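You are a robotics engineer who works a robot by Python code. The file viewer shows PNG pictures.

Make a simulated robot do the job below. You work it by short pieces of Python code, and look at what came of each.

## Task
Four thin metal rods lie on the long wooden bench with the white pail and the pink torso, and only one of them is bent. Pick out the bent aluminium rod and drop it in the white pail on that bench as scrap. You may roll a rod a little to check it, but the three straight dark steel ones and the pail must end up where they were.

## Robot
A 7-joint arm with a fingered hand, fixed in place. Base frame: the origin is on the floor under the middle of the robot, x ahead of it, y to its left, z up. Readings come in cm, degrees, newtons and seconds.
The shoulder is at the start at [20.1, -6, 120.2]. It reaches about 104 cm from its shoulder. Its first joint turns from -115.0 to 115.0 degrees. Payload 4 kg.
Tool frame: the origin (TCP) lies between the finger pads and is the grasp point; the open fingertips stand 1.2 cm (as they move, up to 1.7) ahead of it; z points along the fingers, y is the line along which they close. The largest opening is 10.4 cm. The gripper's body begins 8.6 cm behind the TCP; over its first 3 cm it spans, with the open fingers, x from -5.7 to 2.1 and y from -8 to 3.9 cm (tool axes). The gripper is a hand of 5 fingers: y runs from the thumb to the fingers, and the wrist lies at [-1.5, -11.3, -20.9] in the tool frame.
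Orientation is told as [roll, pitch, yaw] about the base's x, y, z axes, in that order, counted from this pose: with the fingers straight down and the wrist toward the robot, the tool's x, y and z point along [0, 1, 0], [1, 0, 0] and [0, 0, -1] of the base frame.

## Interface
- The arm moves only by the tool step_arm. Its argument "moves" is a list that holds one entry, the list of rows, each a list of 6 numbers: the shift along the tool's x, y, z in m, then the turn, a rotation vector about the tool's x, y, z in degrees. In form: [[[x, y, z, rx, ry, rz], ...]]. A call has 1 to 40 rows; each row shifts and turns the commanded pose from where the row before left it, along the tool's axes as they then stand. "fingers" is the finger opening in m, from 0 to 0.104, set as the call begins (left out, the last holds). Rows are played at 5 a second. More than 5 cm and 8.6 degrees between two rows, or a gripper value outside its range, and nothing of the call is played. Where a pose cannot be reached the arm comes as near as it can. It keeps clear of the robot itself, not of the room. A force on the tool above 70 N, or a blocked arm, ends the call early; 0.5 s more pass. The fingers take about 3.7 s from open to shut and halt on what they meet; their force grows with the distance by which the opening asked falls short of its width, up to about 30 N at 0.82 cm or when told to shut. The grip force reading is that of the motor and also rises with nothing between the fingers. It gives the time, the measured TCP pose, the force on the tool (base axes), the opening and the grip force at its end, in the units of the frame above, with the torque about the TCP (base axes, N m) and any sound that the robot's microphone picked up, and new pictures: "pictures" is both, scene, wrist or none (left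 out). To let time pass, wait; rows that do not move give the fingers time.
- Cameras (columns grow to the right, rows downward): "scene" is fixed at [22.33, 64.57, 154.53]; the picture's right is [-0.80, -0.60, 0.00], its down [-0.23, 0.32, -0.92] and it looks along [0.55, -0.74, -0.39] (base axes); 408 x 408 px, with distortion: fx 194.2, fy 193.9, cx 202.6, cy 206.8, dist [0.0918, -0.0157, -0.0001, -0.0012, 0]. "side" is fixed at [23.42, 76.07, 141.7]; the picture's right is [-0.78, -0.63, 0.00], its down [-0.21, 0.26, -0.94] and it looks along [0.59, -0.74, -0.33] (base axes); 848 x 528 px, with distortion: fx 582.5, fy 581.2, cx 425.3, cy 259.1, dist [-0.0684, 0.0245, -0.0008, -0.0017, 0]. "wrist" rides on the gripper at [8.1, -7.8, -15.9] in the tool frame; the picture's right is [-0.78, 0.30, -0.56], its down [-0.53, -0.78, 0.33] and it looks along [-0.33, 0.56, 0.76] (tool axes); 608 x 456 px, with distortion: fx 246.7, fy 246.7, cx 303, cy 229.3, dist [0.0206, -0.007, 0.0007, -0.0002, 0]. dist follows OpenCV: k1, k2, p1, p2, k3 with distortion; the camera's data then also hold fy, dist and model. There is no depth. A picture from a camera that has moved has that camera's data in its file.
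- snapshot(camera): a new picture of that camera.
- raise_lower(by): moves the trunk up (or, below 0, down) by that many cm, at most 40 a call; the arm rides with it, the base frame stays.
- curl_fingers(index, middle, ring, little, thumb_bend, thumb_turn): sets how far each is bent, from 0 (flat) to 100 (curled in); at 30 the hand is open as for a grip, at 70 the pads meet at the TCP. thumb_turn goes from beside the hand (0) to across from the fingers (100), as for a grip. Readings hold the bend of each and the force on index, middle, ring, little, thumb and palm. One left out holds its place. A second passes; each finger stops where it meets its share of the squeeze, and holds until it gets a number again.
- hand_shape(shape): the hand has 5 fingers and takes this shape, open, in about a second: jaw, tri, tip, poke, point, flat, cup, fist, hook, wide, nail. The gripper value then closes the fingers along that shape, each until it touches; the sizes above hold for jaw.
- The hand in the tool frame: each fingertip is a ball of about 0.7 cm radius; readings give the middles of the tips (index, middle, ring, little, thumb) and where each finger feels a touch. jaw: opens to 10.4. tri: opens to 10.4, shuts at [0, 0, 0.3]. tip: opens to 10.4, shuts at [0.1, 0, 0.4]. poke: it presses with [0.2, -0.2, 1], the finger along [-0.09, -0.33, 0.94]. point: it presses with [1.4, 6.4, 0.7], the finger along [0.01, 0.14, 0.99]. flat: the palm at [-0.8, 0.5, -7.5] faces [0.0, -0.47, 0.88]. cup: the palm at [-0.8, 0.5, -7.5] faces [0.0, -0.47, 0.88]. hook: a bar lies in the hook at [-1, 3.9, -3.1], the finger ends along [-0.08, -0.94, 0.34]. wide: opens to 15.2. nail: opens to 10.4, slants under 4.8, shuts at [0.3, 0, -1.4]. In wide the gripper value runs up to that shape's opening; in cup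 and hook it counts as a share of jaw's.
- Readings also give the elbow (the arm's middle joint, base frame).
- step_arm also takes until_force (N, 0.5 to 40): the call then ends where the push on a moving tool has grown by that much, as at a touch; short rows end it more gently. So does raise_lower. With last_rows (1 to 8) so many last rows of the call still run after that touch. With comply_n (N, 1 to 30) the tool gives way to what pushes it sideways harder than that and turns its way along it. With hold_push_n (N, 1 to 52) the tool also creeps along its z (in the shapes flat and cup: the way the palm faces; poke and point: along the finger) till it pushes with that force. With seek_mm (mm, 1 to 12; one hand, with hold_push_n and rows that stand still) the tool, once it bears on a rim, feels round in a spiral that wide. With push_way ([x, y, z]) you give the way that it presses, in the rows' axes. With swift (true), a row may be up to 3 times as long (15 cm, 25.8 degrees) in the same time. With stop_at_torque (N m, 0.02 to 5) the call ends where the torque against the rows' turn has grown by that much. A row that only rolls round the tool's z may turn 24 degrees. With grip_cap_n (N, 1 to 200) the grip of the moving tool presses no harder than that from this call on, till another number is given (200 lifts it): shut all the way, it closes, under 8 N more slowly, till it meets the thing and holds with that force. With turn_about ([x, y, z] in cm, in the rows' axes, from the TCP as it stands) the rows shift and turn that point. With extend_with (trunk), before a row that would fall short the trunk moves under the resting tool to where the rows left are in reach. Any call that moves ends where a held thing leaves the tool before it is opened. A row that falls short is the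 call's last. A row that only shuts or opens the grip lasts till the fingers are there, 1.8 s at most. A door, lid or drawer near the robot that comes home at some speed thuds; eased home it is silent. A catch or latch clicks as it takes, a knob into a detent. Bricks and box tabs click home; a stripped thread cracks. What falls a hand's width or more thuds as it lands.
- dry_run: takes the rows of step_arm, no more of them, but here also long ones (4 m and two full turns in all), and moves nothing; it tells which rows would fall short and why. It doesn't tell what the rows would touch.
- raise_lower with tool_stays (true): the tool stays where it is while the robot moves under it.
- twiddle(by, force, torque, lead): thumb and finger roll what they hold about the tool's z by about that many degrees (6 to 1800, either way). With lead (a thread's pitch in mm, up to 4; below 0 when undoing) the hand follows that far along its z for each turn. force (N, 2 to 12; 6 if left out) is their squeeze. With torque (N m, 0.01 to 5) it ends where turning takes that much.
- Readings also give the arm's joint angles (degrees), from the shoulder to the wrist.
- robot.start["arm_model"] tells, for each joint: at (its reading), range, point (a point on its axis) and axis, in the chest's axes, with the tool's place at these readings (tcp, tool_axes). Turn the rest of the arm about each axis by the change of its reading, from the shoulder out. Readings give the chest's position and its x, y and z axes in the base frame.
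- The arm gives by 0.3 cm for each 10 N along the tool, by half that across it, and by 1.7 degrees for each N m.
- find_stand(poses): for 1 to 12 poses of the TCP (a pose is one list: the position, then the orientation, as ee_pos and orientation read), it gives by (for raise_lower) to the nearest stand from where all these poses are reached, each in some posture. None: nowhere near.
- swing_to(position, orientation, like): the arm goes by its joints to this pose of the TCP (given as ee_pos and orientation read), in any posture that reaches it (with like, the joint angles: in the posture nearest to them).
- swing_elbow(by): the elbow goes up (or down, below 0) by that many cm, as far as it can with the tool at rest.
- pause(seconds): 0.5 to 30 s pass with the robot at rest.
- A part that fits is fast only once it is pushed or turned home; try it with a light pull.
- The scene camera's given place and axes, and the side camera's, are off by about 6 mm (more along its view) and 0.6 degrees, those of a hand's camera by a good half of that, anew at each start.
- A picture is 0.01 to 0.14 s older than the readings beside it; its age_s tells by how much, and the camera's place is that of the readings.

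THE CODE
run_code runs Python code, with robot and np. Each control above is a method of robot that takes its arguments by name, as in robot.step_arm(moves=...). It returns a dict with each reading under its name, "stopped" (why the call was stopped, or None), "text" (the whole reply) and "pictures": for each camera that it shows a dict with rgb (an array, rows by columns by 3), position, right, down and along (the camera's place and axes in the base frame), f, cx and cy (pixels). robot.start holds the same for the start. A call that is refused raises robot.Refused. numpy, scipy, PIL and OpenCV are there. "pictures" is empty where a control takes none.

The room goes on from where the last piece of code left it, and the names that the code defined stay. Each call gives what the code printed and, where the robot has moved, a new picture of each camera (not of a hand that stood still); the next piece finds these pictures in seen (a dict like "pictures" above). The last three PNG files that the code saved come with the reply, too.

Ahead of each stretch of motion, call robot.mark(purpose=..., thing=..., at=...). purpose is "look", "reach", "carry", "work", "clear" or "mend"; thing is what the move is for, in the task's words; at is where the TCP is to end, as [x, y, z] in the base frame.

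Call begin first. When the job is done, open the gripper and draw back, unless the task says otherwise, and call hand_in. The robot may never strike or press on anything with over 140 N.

Request:
begin()

```text
The code runs in /workdir/runs/start0.
clock: 0.0
ee_pos: [66.79, -31.37, 136.39]
orientation: [0.0, 0.0, 0.0]
contact_force: [-0.3, 0.2, -0.3]
torque: [0.02, -0.02, -0.01]
width: 10.38
grip_force: 0.1
shape: jaw
bend: [30.0, 30.0, 30.0, 30.0, 30.0, 97.0]
finger forces: [0.1, 0.0, 0.0, 0.1, 0.0, 0.1]
fingertips: [[0.56, 5.83, 0.2], [-1.1, 5.89, 0.42], [-2.79, 5.86, 0.08], [-4.33, 5.65, -1.96], [0.04, -5.92, 0.22]]
joint angles: [41.4, 3.7, 4.3, 99.6, 28.3, 49.3, -50.6]
elbow: [25.45, -10.11, 162.12]
trunk travel left (down, up): [-73.7, 17.3]
chest position: [20.16, -0.02, 120.08]
chest axes: [[1.0, 0.0002, -0.0007], [-0.0002, 1.0, 0.0005], [0.0007, -0.0005, 1.0]]
at 0 s; pictures: scene, wrist, side
```

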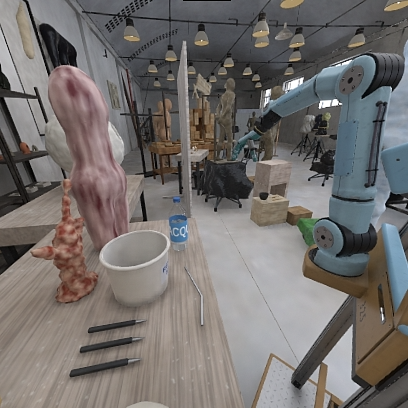

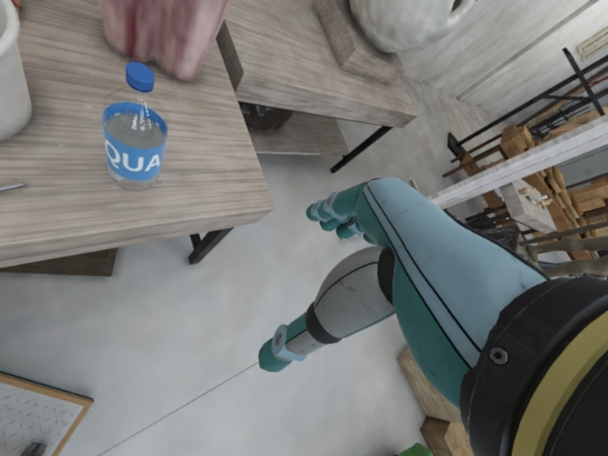

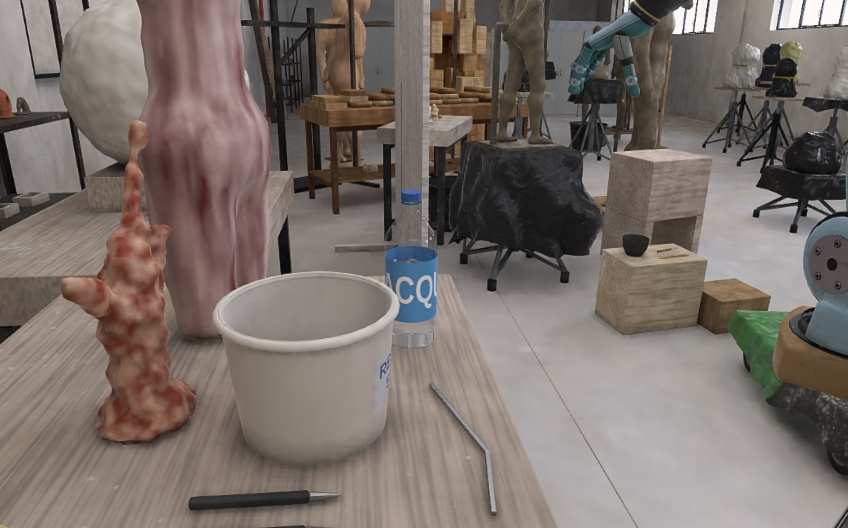

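```python
import cv2, json
from PIL import Image
S=robot.start
print(S.keys())
for k,p in S['pictures'].items():
    print(k,{a:(b if a!='rgb' else b.shape) for a,b in p.items()})
print(S['arm_model'])
def crop(p,box,s,name):
    im=Image.fromarray(p['rgb']).crop(box); im=im.resize((im.width*s,im.height*s),Image.BICUBIC); im.save(name)
P0=S['pictures']
crop(P0['scene'],(40,180,260,408),5,'a.png')
crop(P0['side'],(350,330,600,528),5,'b.png')
crop(P0['wrist'],(0,0,300,300),3,'c.png')
```

```text
dict_keys(['stopped', 'text', 'clock', 'ee_pos', 'orientation', 'contact_force', 'torque', 'width', 'grip_force', 'shape', 'bend', 'finger forces', 'fingertips', 'joint angles', 'elbow', 'trunk travel left (down, up)', 'chest position', 'chest axes', 'pictures', 'arm_model'])
scene {'position': array([ 22.33,  64.57, 154.53]), 'right': array([-0.8025, -0.5966,  0.    ]), 'down': array([-0.2346,  0.3156, -0.9194]), 'along': array([ 0.5485, -0.7379, -0.3933]), 'f': 194.2, 'cx': 202.6, 'cy': 206.8, 'fy': 193.9, 'dist': array([ 0.0918, -0.0157, -0.0001, -0.0012,  0.    ]), 'model': 'radial', 'age_s': 0.032, 'rgb': (408, 408, 3)}
wrist {'position': array([ 58.96, -23.21, 152.38]), 'right': array([ 0.2961, -0.7766,  0.5559]), 'down': array([-0.7771, -0.5344, -0.3326]), 'along': array([ 0.5553, -0.3336, -0.7618]), 'f': 246.7, 'cx': 303.0, 'cy': 229.3, 'fy': 246.7, 'dist': array([ 0.0206, -0.007 ,  0.0007, -0.0002,  0.    ]), 'model': 'radial', 'age_s': 0.044, 'rgb': (456, 608, 3)}
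side {'position': array([ 23.42,  76.07, 141.7 ]), 'right': array([-0.779, -0.627,  0.   ]), 'down': array([-0.2065,  0.2566, -0.9442]), 'along': array([ 0.592 , -0.7355, -0.3294]), 'f': 582.5, 'cx': 425.3, 'cy': 259.1, 'fy': 581.2, 'dist': array([-0.0684,  0.0245, -0.0008, -0.0017,  0.    ]), 'model': 'radial', 'age_s': 0.041, 'rgb': (528, 848, 3)}
{'at': [41.43, 3.73, 4.33, 99.62, 28.27, 49.34, -50.62], 'range': [[-112.0, 112.0], [-18.0, 155.0], [-147.0, 147.0], [2.0, 147.0], [-164.0, 164.0], [-115.0, 115.0], [-172.0, 172.0]], 'point': [[-0.08, -5.94, -9.95], [-0.08, -5.94, 0.05], [0.53, -6.48, 12.75], [5.15, -10.15, 42.11], [15.22, -17.78, 43.24], [35.07, -32.77, 37.36], [39.29, -32.77, 31.77]], 'axis': [[0.0007, -0.0005, -1.0], [0.6618, 0.7497, 0.0], [0.0481, -0.0426, 0.9979], [0.6034, 0.7974, 0.0049], [0.7767, -0.5864, -0.2299], [0.6169, 0.6348, 0.4653], [0.6023, -0.0003, -0.7982]], 'slides': [False, False, False, False, False, False, False], 'tcp': [46.43, -31.28, 16.45], 'tool_axes': [[-0.0001, 1.0, -0.0005], [1.0, 0.0001, 0.0006], [0.0006, -0.0005, -1.0]]}
at 0 s; pictures: a.png, b.png, c.png
```

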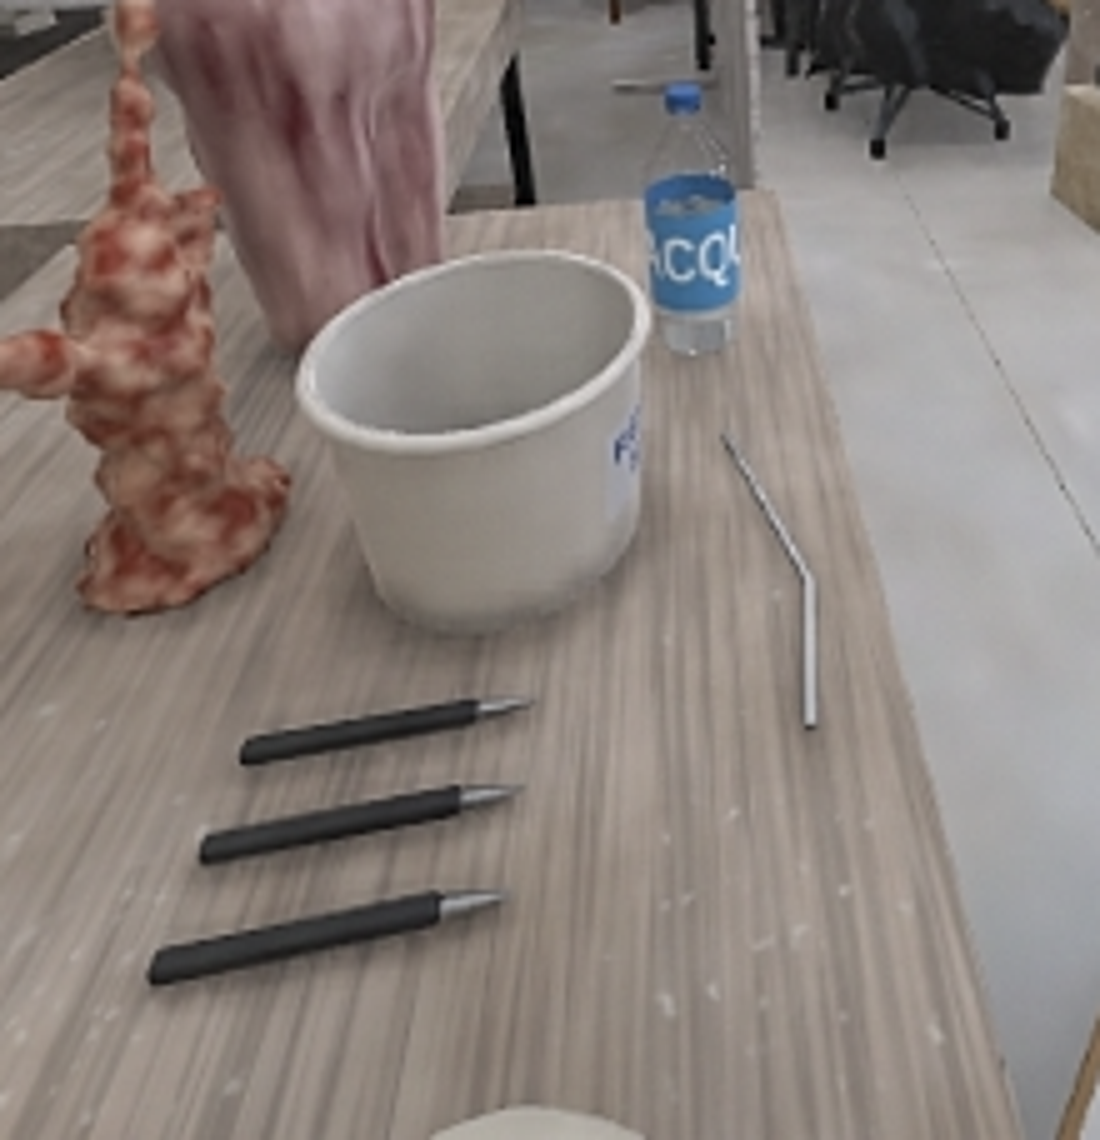

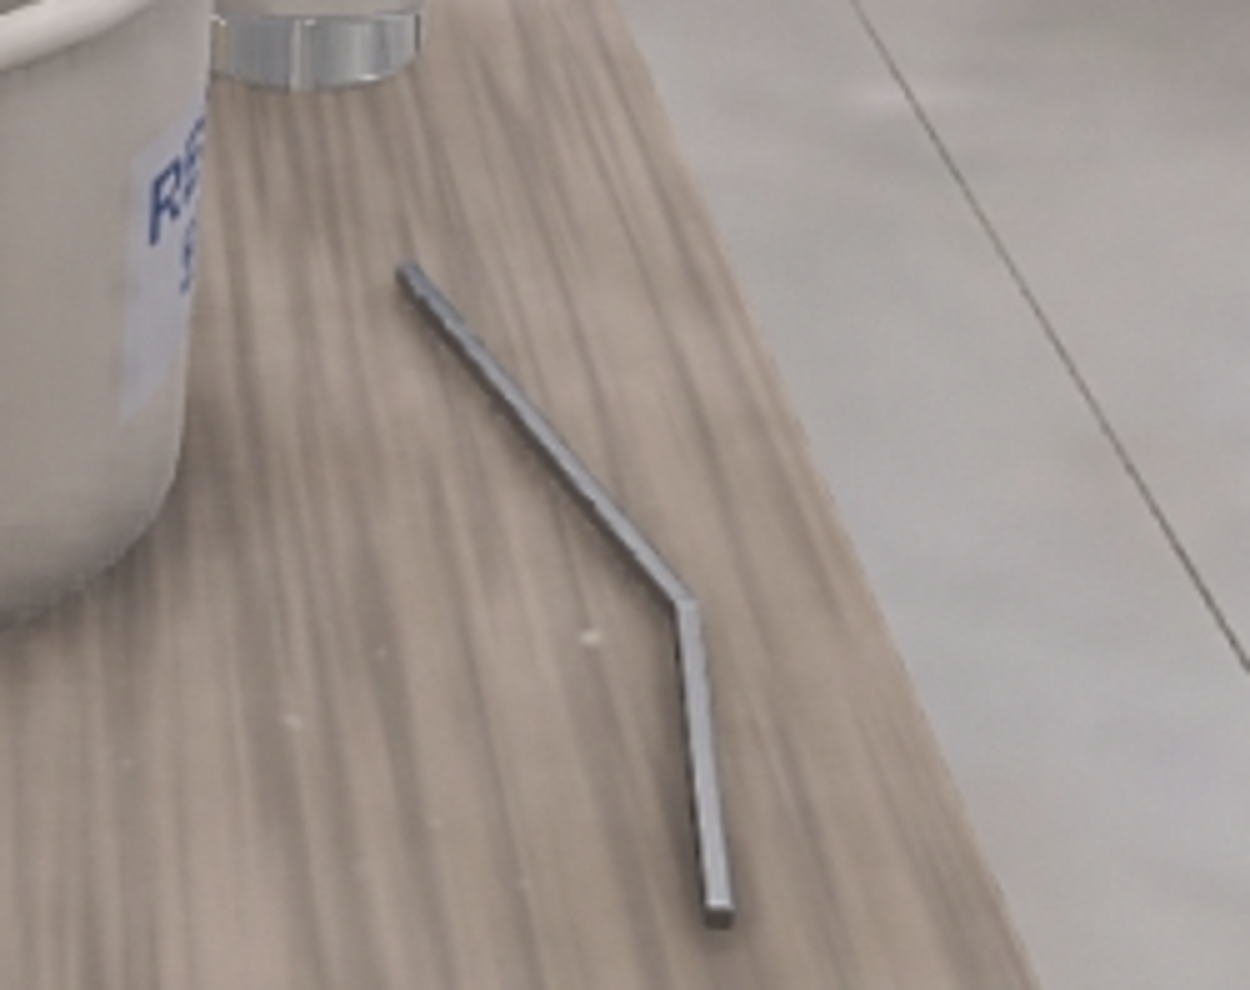

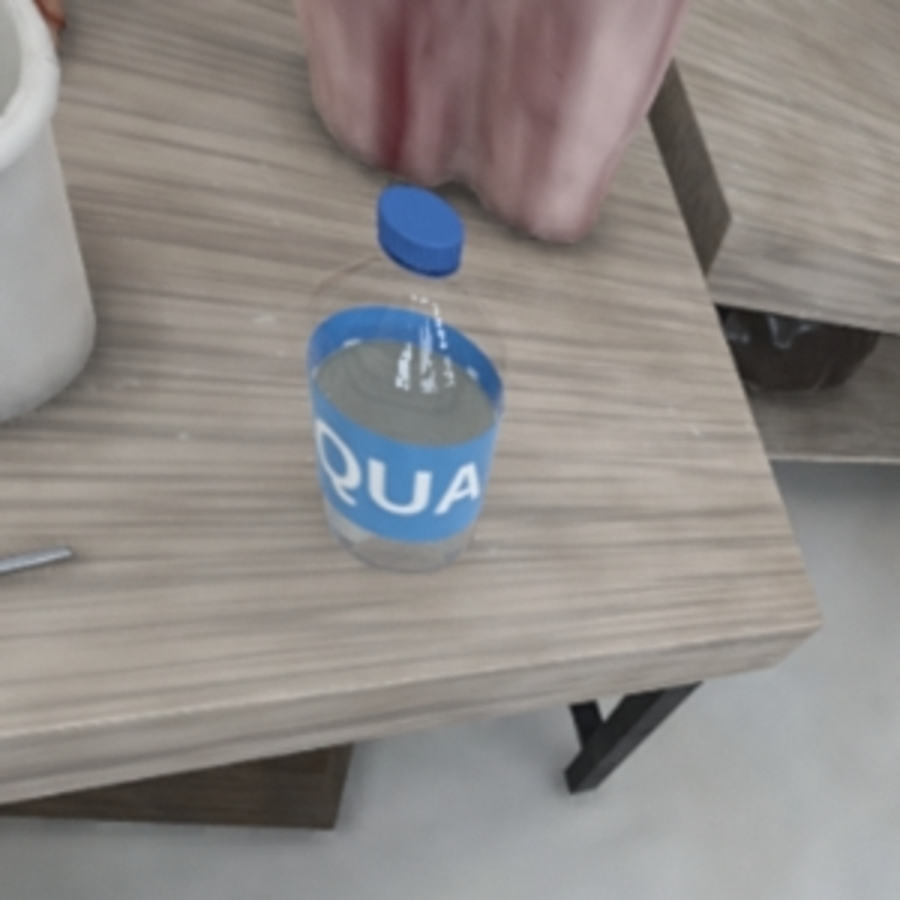

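```python
def K(p): return np.array([[p['f'],0,p['cx']],[0,p.get('fy',p['f']),p['cy']],[0,0,1.]])
def Rm(p): return np.array([p['right'],p['down'],p['along']])
def ray(p,uv):
    n=cv2.undistortPoints(np.array([[uv]],float),K(p),np.array(p['dist'],float))[0,0]
    d=Rm(p).T@np.array([n[0],n[1],1]); return np.array(p['position']),d/np.linalg.norm(d)
def proj(p,X):
    X=np.atleast_2d(np.array(X,float)); c=(X-p['position'])@Rm(p).T
    return cv2.projectPoints(c,np.zeros(3),np.zeros(3),K(p),np.array(p['dist'],float))[0][:,0]
def tri(obs):
    A=np.zeros((3,3));b=np.zeros(3);rs=[ray(p,uv) for p,uv in obs]
    for o,d in rs:
        M=np.eye(3)-np.outer(d,d);A+=M;b+=M@o
    X=np.linalg.solve(A,b)
    return X.round(2),[round(float(np.linalg.norm(np.cross(X-o,d))),2) for o,d in rs]
def onz(p,uv,z):
    o,d=ray(p,uv); return o+d*(z-o[2])/d[2]
sc,si,wr=P0['scene'],P0['side'],P0['wrist']
a=lambda x,y:(x/5+40-.5,y/5+180-.5)
b=lambda x,y:(x/5+350-.5,y/5+330-.5)
c=lambda x,y:(x/3-.5,y/3-.5)
print('far',tri([(sc,a(724,435)),(si,b(408,270)),(wr,c(72,553))]))
print('far2',tri([(si,b(408,270)),(wr,c(72,553))]),tri([(sc,a(724,435)),(si,b(408,270))]))
print('bend',tri([(sc,a(808,580)),(si,b(685,603))]))
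print('near',tri([(sc,a(811,724)),(si,b(719,914))]))
print('cap',tri([(sc,a(683,88)),(si,(411,192)),(wr,c(421,215))]))
print('corner',tri([(sc,a(776,190)),(si,(450,274)),(wr,c(821,622))]))
crop(si,(190,170,500,480),4,'b.png')
```

```text
far (array([76.81,  7.32, 88.5 ]), [0.42, 0.54, 0.12])
far2 (array([77.  ,  7.45, 88.48]), [0.32, 0.32]) (array([77.48,  6.61, 87.84]), [0.47, 0.47])
bend (array([60.35, 15.16, 87.11]), [0.47, 0.47])
near (array([52.94, 24.7 , 86.64]), [0.53, 0.53])
cap (array([ 90.95,  -4.11, 118.49]), [0.5, 0.41, 0.23])
corner (array([106.76, -38.52,  88.32]), [0.41, 0.52, 0.37])
at 0 s; pictures: b.png
```

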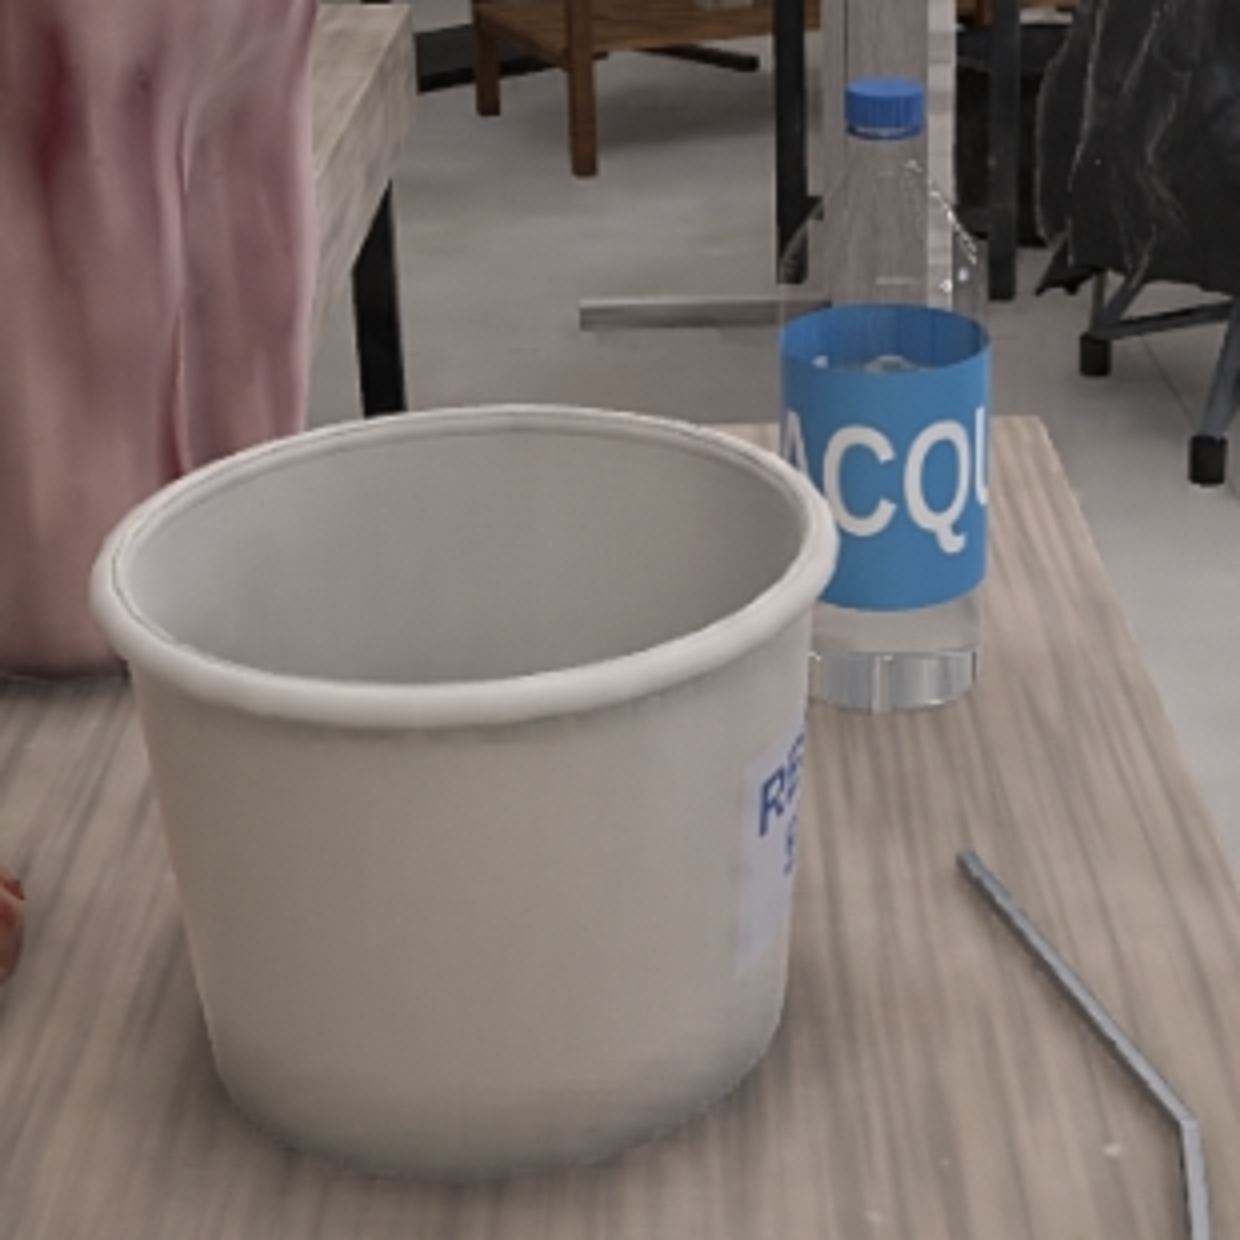

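```python
from scipy.optimize import least_squares
b4=lambda x,y:(x/4+190-.5,y/4+170-.5)
rim_si=[b4(*q) for q in [(105,585),(150,505),(300,440),(500,412),(700,435),(800,490),(822,540),(780,605),(650,668),(430,702),(250,690),(140,645)]]
rim_sc=[a(*q) for q in [(305,385),(340,325),(430,272),(530,255),(610,272),(645,315),(610,365),(520,420),(420,442),(335,428)]]
rim_wr=[c(*q) for q in [(25,10),(42,70),(30,115),(3,150)]]
def res(x):
    r=[]
    for p,pts in ((si,rim_si),(sc,rim_sc),(wr,rim_wr)):
        for uv in pts:
            X=onz(p,uv,x[2]); r.append(np.hypot(X[0]-x[0],X[1]-x[1])-x[3])
    return r
f=least_squares(res,[80,25,108,13]); print(f.x,np.round(f.fun,1))
for z in (87.5,88.5):
  print(z)
  for n,u1,u2 in (('far',a(724,435),b(408,270)),('bend',a(808,580),b(685,603)),('near',a(811,724),b(719,914))):
    print(n,onz(sc,u1,z).round(1),onz(si,u2,z).round(1))
print('base',[onz(si,b4(*q),88).round(1) for q in [(260,1130),(350,1168),(480,1178),(600,1160),(700,1110)]])
print('edge',[onz(si,b(*q),88).round(1) for q in [(620,0),(830,490),(1040,985)]])
print('thick',np.linalg.norm(onz(si,b(704,914),88.5)-onz(si,b(734,914),88.5)))
for q in [(243,752),(535,703),(202,850),(520,791),(152,968),(505,897)]: print(onz(sc,a(*q),89).round(1))
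print('red',onz(si,(145,430),88),'torso',onz(si,(205,338),88),onz(wr,c(400,180),88),onz(wr,c(560,240),88))
```

```text
[ 84.95784461  26.52940297 107.89295545  12.71495472] [ 0.1  0.5  0.5  0.3 -0.2 -0.4 -0.2 -0.   0.1  0.   0.2  0.2 -0.3 -1.
 -0.4 -0.   0.2  0.6 -0.4 -0.2  0.1  0.2 -0.2 -0.1  0.   0.3]
87.5
far [77.2  6.3 87.5] [78.4  6.1 87.5]
bend [59.6 15.4 87.5] [60.6 15.6 87.5]
near [52.  25.1 87.5] [53.  25.5 87.5]
88.5
far [76.4  7.1 88.5] [77.4  7.4 88.5]
bend [59.1 16.1 88.5] [59.9 16.7 88.5]
near [51.6 25.7 88.5] [52.5 26.5 88.5]
base [array([86. , 37.6, 88. ]), array([81.8, 36.9, 88. ]), array([77.8, 34.3, 88. ]), array([75.3, 30.9, 88. ]), array([74.5, 26.7, 88. ])]
edge [array([ 84.2, -15.4,  88. ]), array([59.8,  8.8, 88. ]), array([45.3, 23.2, 88. ])]
thick 0.74540129857031
[81.5 49.6 89. ]
[68.3 36.3 89. ]
[77.2 53.9 89. ]
[64.1 40.7 89. ]
[73.  58.2 89. ]
[59.8 45.  89. ]
red [103.33395842  45.26314968  88.        ] torso [124.15342155  22.12018907  88.        ] [121.10846114  16.16188505  88.        ] [128.19186012   4.3978861   88.        ]
at 0 s; pictures: none, as the robot has not moved
```

```python
from scipy.spatial.transform import Rotation as Ro, Slerp
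R0=np.array([[0,1,0],[1,0,0],[0,0,-1.]]).T
def Rof(o): return Ro.from_euler('xyz',o,degrees=True).as_matrix()@R0
def oof(R): return Ro.from_matrix(R@R0.T).as_euler('xyz',degrees=True)
def rows_from(poses):
    rows=[]
    for (p0,Ra),(p1,Rb) in zip(poses[:-1],poses[1:]):
        rows.append([float(v) for v in np.r_[Ra.T@(np.array(p1)-p0)/100,Ro.from_matrix(Ra.T@Rb).as_rotvec(degrees=True)]])
    return rows
def bez(pts,t):
    pts=[np.array(p,float) for p in pts]
    while len(pts)>1: pts=[(1-t)*u+t*v for u,v in zip(pts[:-1],pts[1:])]
    return pts[0]
def ease(n):
    v=np.minimum(1,np.minimum(np.arange(1,n+1),np.arange(n,0,-1))/3.); return np.r_[0,np.cumsum(v)/v.sum()].clip(0,1)
def path(st,pts,o,n):
    Ra=Rof(st['orientation']); sl=Slerp([0,1],Ro.from_matrix([Ra,Rof(o)]))
    return [(bez([st['ee_pos']]+list(pts),t),sl(t).as_matrix()) for t in ease(n)]
def show(r): print(r['text'])
ps=path(S,[[64,8,128],[63,14.6,101]],[0,0,62],18)
rows=rows_from(ps)
print(np.abs(np.array(rows)).max(0),max(np.linalg.norm(r[:3]) for r in rows))
print(robot.dry_run(moves=[rows+[[0,0,0.125,0,0,0]]])['text'])
for o in ([60,0,0],[60,0,20],[60,0,-20],[60,0,40]):
    print(o,Rof(o).T.round(2).tolist(),robot.find_stand(poses=[[63,14.6,88.5,0,0,62],[85,28,111]+o])['text'])
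```

```text
[0.04549005 0.01246115 0.03156914 0.         0.         3.875     ] 0.047221534916103244
every row is in reach
fingertips at the last pose, as now bent (base frame): [[65.1, 20.0, 88.3], [66.6, 19.3, 88.2], [68.1, 18.5, 88.6], [69.4, 17.6, 90.5], [60.1, 9.4, 88.4]]
[60, 0, 0] [[0.0, 0.5, 0.87], [1.0, 0.0, 0.0], [0.0, 0.87, -0.5]] by: 0.0
[60, 0, 20] [[-0.17, 0.47, 0.87], [0.94, 0.34, 0.0], [-0.3, 0.81, -0.5]] by: 0.0
[60, 0, -20] [[0.17, 0.47, 0.87], [0.94, -0.34, 0.0], [0.3, 0.81, -0.5]] by: 0.0
[60, 0, 40] [[-0.32, 0.38, 0.87], [0.77, 0.64, 0.0], [-0.56, 0.66, -0.5]] by: -10.0
at 0 s; pictures: scene, wrist, side
```

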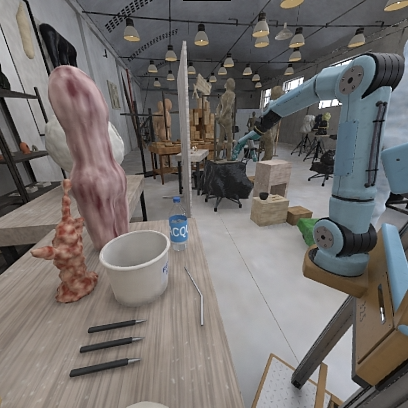

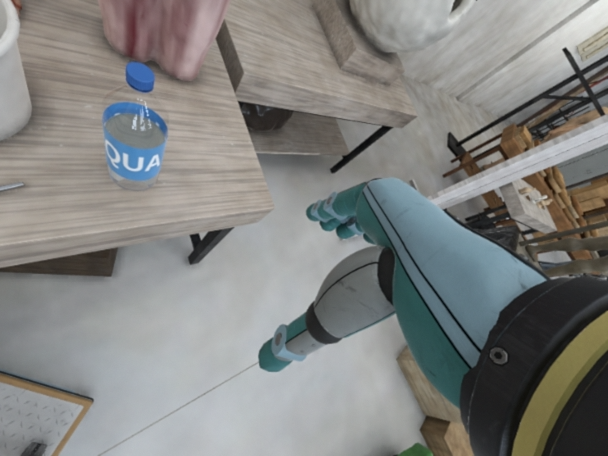

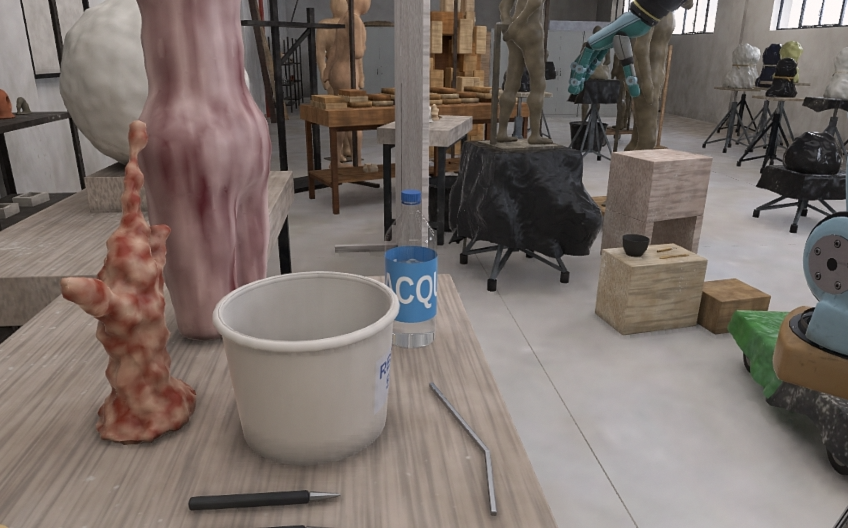

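```python
robot.mark(purpose='reach',thing='bent aluminium rod',at=[63,14.6,88.5])
r=robot.hand_shape(shape='nail'); show(r)
rows=rows_from(path(r,[[64,9,127],[63,14.6,96]],[0,0,62],20))
print(max(np.linalg.norm(q[:3]) for q in rows))
r=robot.step_arm(moves=[rows],fingers=0.019); show(r)
```

```text
clock: 0.9
ee_pos: [66.81, -31.38, 136.4]
orientation: [0.1, 0.1, 0.0]
contact_force: [0.9, 0.9, 0.4]
torque: [-0.04, -0.01, -0.01]
width: 10.3
grip_force: 0.1
shape: nail
bend: [31.0, 90.0, 93.0, 92.0, 30.0, 97.0]
finger forces: [0.0, 0.0, 0.0, 0.1, 0.0, 0.0]
fingertips: [[0.1, 5.79, 0.19], [-0.92, -0.31, -4.35], [-2.5, -0.67, -5.14], [-3.77, -0.8, -5.49], [0.04, -5.92, 0.22]]
joint angles: [41.4, 3.8, 4.3, 99.6, 28.2, 49.4, -50.5]
elbow: [25.33, -10.3, 162.15]
trunk travel left (down, up): [-73.7, 17.3]
chest position: [20.16, -0.03, 120.08]
chest axes: [[1.0, 0.0, -0.0007], [0.0, 1.0, 0.0005], [0.0007, -0.0005, 1.0]]
0.0435661339686923
clock: 6.2
ee_pos: [62.8, 14.74, 96.09]
orientation: [-0.4, 0.2, 62.2]
contact_force: [-0.9, -0.5, -0.3]
torque: [0.0, 0.01, -0.01]
width: 1.77
grip_force: 0.0
shape: nail
bend: [72.0, 93.0, 95.0, 96.0, 50.0, 100.0]
finger forces: [0.0, 0.0, 0.1, 0.0, 0.1, 0.0]
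fingertips: [[0.32, 1.65, -1.36], [-0.93, -0.37, -4.68], [-2.56, -0.72, -5.57], [-3.65, -0.87, -6.24], [0.29, -1.73, -1.48]]
joint angles: [-6.5, 35.0, 9.5, 132.0, 118.9, 24.4, -165.5]
elbow: [47.68, -2.11, 152.62]
joints allow a turn about the tool's z of: [360.0, -200.0]
trunk travel left (down, up): [-73.7, 17.3]
chest position: [20.35, -0.03, 120.2]
chest axes: [[1.0, 0.0, -0.0009], [0.0, 1.0, 0.0], [0.0009, 0.0, 1.0]]
at 6 s; pictures: scene, wrist, side
```

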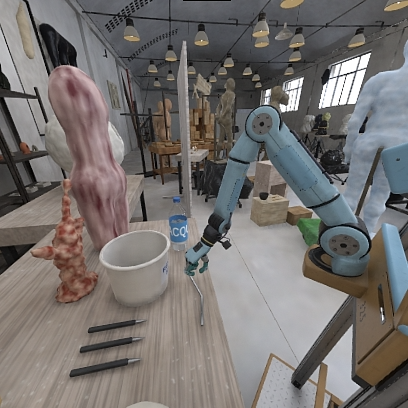

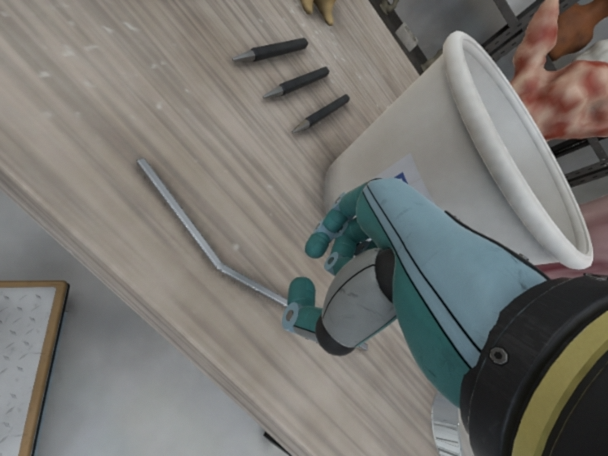

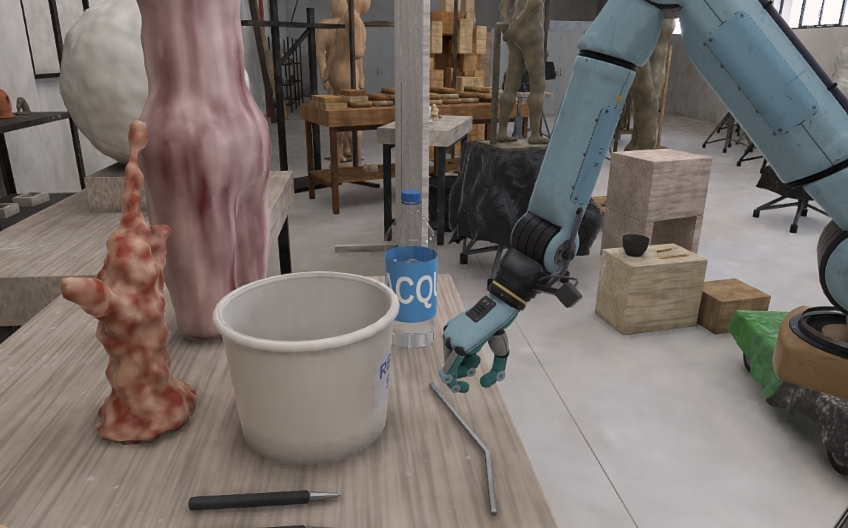

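```python
P1=dict(seen); w1=P1['wrist']; r1=r
crop(w1,(120,140,380,360),5,'a.png')
crop(P1['side'],(410,300,540,430),8,'b.png')
def tips(st): return np.array(st['ee_pos'])+np.array(st['fingertips'])@Rof(st['orientation']).T
T=tips(r); print(T)
print((proj(w1,T[[0,4]])+.5-[120,140])*5,(proj(P1['side'],T[[0,4]])+.5-[410,300])*8)
```

```text
[[ 63.28028597  16.35741028  97.44196501]
 [ 63.42880635  14.00868638 100.77764151]
 [ 64.70337509  12.94457422 101.68021552]
 [ 65.59455283  12.30781258 102.35832823]
 [ 61.72990015  13.35431542  97.57396919]]
[[958.83932868 554.7961042 ]
 [897.96231833 755.86995241]] [[487.0328655  704.89901252]
 [653.53255619 657.29183835]]
at 6 s; pictures: a.png, b.png
```

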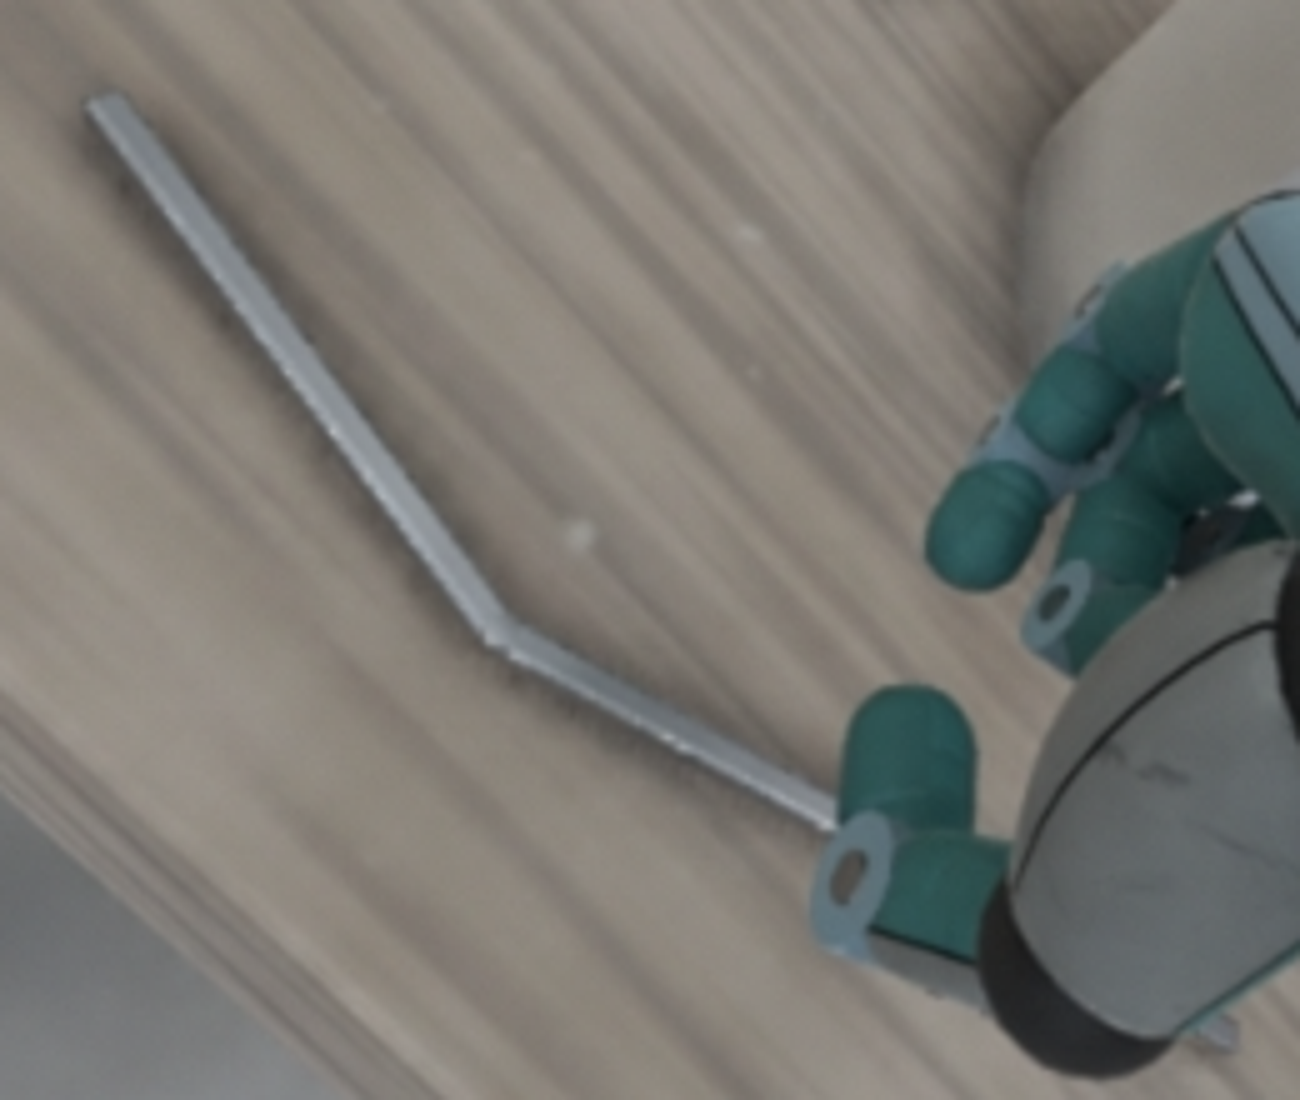

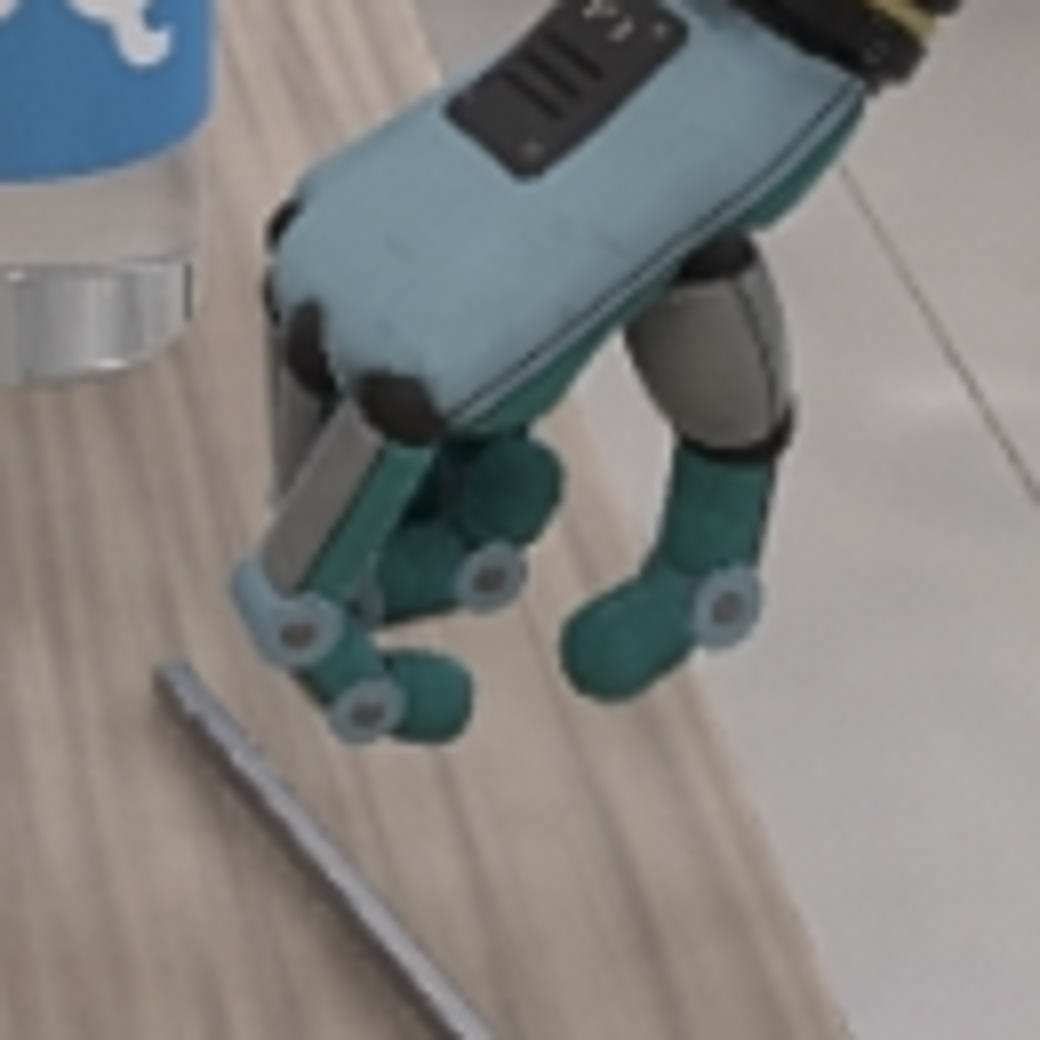

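```python
d=lambda x,y:(x/5+120-.5,y/5+140-.5)
e=lambda x,y:(x/8+410-.5,y/8+300-.5)
OBS=[('far','sc',sc,a(724,435)),('far','si',si,b(408,270)),('far','wr',wr,c(72,553)),('far','wr',w1,d(1235,1037)),
('bend','sc',sc,a(808,580)),('bend','si',si,b(685,605)),('bend','wr',w1,d(503,634)),
('near','sc',sc,a(811,724)),('near','si',si,b(719,914)),('near','wr',w1,d(104,102)),
('speck','si',si,b(589,637)),('speck','wr',w1,d(579,534)),
('speck2','si',si,b(292,720)),('speck2','wr',w1,d(750,235)),
('cap','sc',sc,a(683,88)),('cap','si',si,b4(885,88)),('cap','wr',wr,c(421,215)),
('corner','sc',sc,a(776,190)),('corner','si',si,b4(1040,417)),('corner','wr',wr,c(821,622)),
('p1','sc',sc,a(535,703)),('p1','si',si,(340.5,494)),('p1','wr',w1,(291.5,131.5)),
('p2','sc',sc,a(522,791)),('p2','wr',w1,(262.5,97)),('p3','sc',sc,a(507,897)),('p3','wr',w1,(232,59.5))]
KN=[(T[0],'si',si,e(428,697)),(T[4],'si',si,e(608,650)),(T[0],'wr',w1,d(975,542)),(T[4],'wr',w1,d(910,745))]
def adj(p,x):
    q=dict(p); M=Ro.from_rotvec(x[3:],degrees=True).as_matrix()@Rm(p)
    q['position']=p['position']+Rm(p).T@x[:3]; q['right'],q['down'],q['along']=M; return q
def BA(extra=None):
    names=sorted({o[0] for o in OBS}); ci={'sc':0,'si':1,'wr':2}
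    x0=np.r_[np.zeros(18),np.concatenate([tri([(o[2],o[3]) for o in OBS if o[0]==n])[0] for n in names])]
    def res(x):
        C=x[:18].reshape(3,6); X=dict(zip(names,x[18:].reshape(-1,3))); r=[]
        for n,k,p,uv in OBS: r+=list((proj(adj(p,C[ci[k]]),X[n])[0]-uv)/0.7)
        for Y,k,p,uv in KN: r+=list((proj(adj(p,C[ci[k]]),Y)[0]-uv)/1.5)
        r+=list((C/np.array([[.4,.4,.7,.4,.4,.4]]*2+[[.22,.22,.4,.25,.25,.25]])).ravel())
        zt=X['speck'][2]
        r+=[(X['speck2'][2]-zt)/.05,(X['corner'][2]-zt)/.2]+[(X[n][2]-zt-.4)/.1 for n in('far','bend','near')]
        if extra: r+=extra(X)
        return r
    f=least_squares(res,x0); print('rms',np.sqrt(np.mean(f.fun**2)),np.abs(f.fun).max())
    return dict(zip(ci,f.x[:18].reshape(3,6))),dict(zip(names,f.x[18:].reshape(-1,3)))
C,X=BA()
np.set_printoptions(precision=2,suppress=True)
print(C);print(X)
L1=np.linalg.norm(X['far']-X['bend']);L2=np.linalg.norm(X['near']-X['bend']);u=(X['far']-X['bend'])/L1
com=(L1*(X['far']+X['bend'])+L2*(X['near']+X['bend']))/2/(L1+L2)
print(L1,L2,u,np.degrees(np.arctan2(u[1],u[0])),com,(com-X['bend'])@u)
wa=adj(w1,C['wr']); print(onz(wa,d(830,810),X['bend'][2]))
```

```text
rms 0.4168798911291295 0.9146288259095309
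{'sc': array([-0.09,  0.13,  0.43,  0.19, -0.12, -0.33]), 'si': array([ 0.37, -0.12, -0.52,  0.1 , -0.26,  0.26]), 'wr': array([-0.15,  0.16,  0.01, -0.01,  0.13, -0.04])}
{'bend': array([58.79, 16.72, 88.69]), 'cap': array([ 90.39,  -4.12, 118.4 ]), 'corner': array([106.04, -38.34,  88.3 ]), 'far': array([76.39,  7.33, 88.66]), 'near': array([51.56, 26.29, 88.66]), 'p1': array([68.41, 36.2 , 88.92]), 'p2': array([64.32, 40.6 , 88.65]), 'p3': array([60.08, 44.88, 88.64]), 'speck': array([60.45, 18.98, 88.23]), 'speck2': array([64.81, 26.97, 88.21])}
19.94812120296144 11.993795745219915 [ 0.88 -0.47 -0.  ] -28.088948290118534 [62.93 15.59 88.67] 4.185399023265917
[65.59 13.18 88.69]
at 6 s; pictures: none, as the robot has not moved
```

```python
G=X['bend']+4.0*u; og=[0,0,61.9]; Rg=Rof(og)
tg=G-Rg@np.array([0.3,-0.04,0]); tg[2]=88.4; print(tg)
rows=rows_from(path(r,[tg],og,7))
t=robot.dry_run(moves=[rows+[[0,0,.01,0,0,0]]])['text']; print(t)
if t.startswith('every'):
    robot.mark(purpose='reach',thing='bent aluminium rod',at=[float(v) for v in tg])
    r=robot.step_arm(moves=[rows],pictures='both'); show(r)
    w2=r['pictures']['wrist']; crop(w2,(200,190,400,350),6,'a.png')
    s2=robot.snapshot(camera='side')['pictures']['side']; crop(s2,(410,360,540,490),8,'b.png')
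```

```text
[62.6  14.73 88.4 ]
every row is in reach
fingertips at the last pose, as now bent (base frame): [[63.2, 16.2, 88.6], [63.3, 13.7, 92.0], [64.6, 12.7, 92.8], [65.6, 12.1, 93.5], [61.6, 13.2, 88.8]]
clock: 8.2
ee_pos: [62.88, 14.49, 88.18]
orientation: [0.3, 0.1, 61.6]
contact_force: [0.1, -0.7, 0.3]
torque: [-0.01, -0.03, 0.04]
width: 1.77
grip_force: 0.1
shape: nail
bend: [72.0, 93.0, 95.0, 96.0, 50.0, 100.0]
finger forces: [0.1, 0.1, 0.0, 0.0, 0.0, 0.0]
fingertips: [[0.32, 1.65, -1.36], [-0.93, -0.37, -4.68], [-2.56, -0.72, -5.57], [-3.65, -0.87, -6.24], [0.29, -1.73, -1.48]]
joint angles: [-25.1, 47.2, -12.3, 130.0, 124.6, 41.6, -166.2]
elbow: [51.24, 7.6, 146.23]
joints allow a turn about the tool's z of: [360.0, -200.0]
trunk travel left (down, up): [-73.7, 17.3]
chest position: [20.36, -0.01, 120.15]
chest axes: [[1.0, 0.0, -0.0009], [0.0, 1.0, -0.0001], [0.0009, 0.0001, 1.0]]
at 8 s; pictures: scene, wrist, side, a.png, b.png
```

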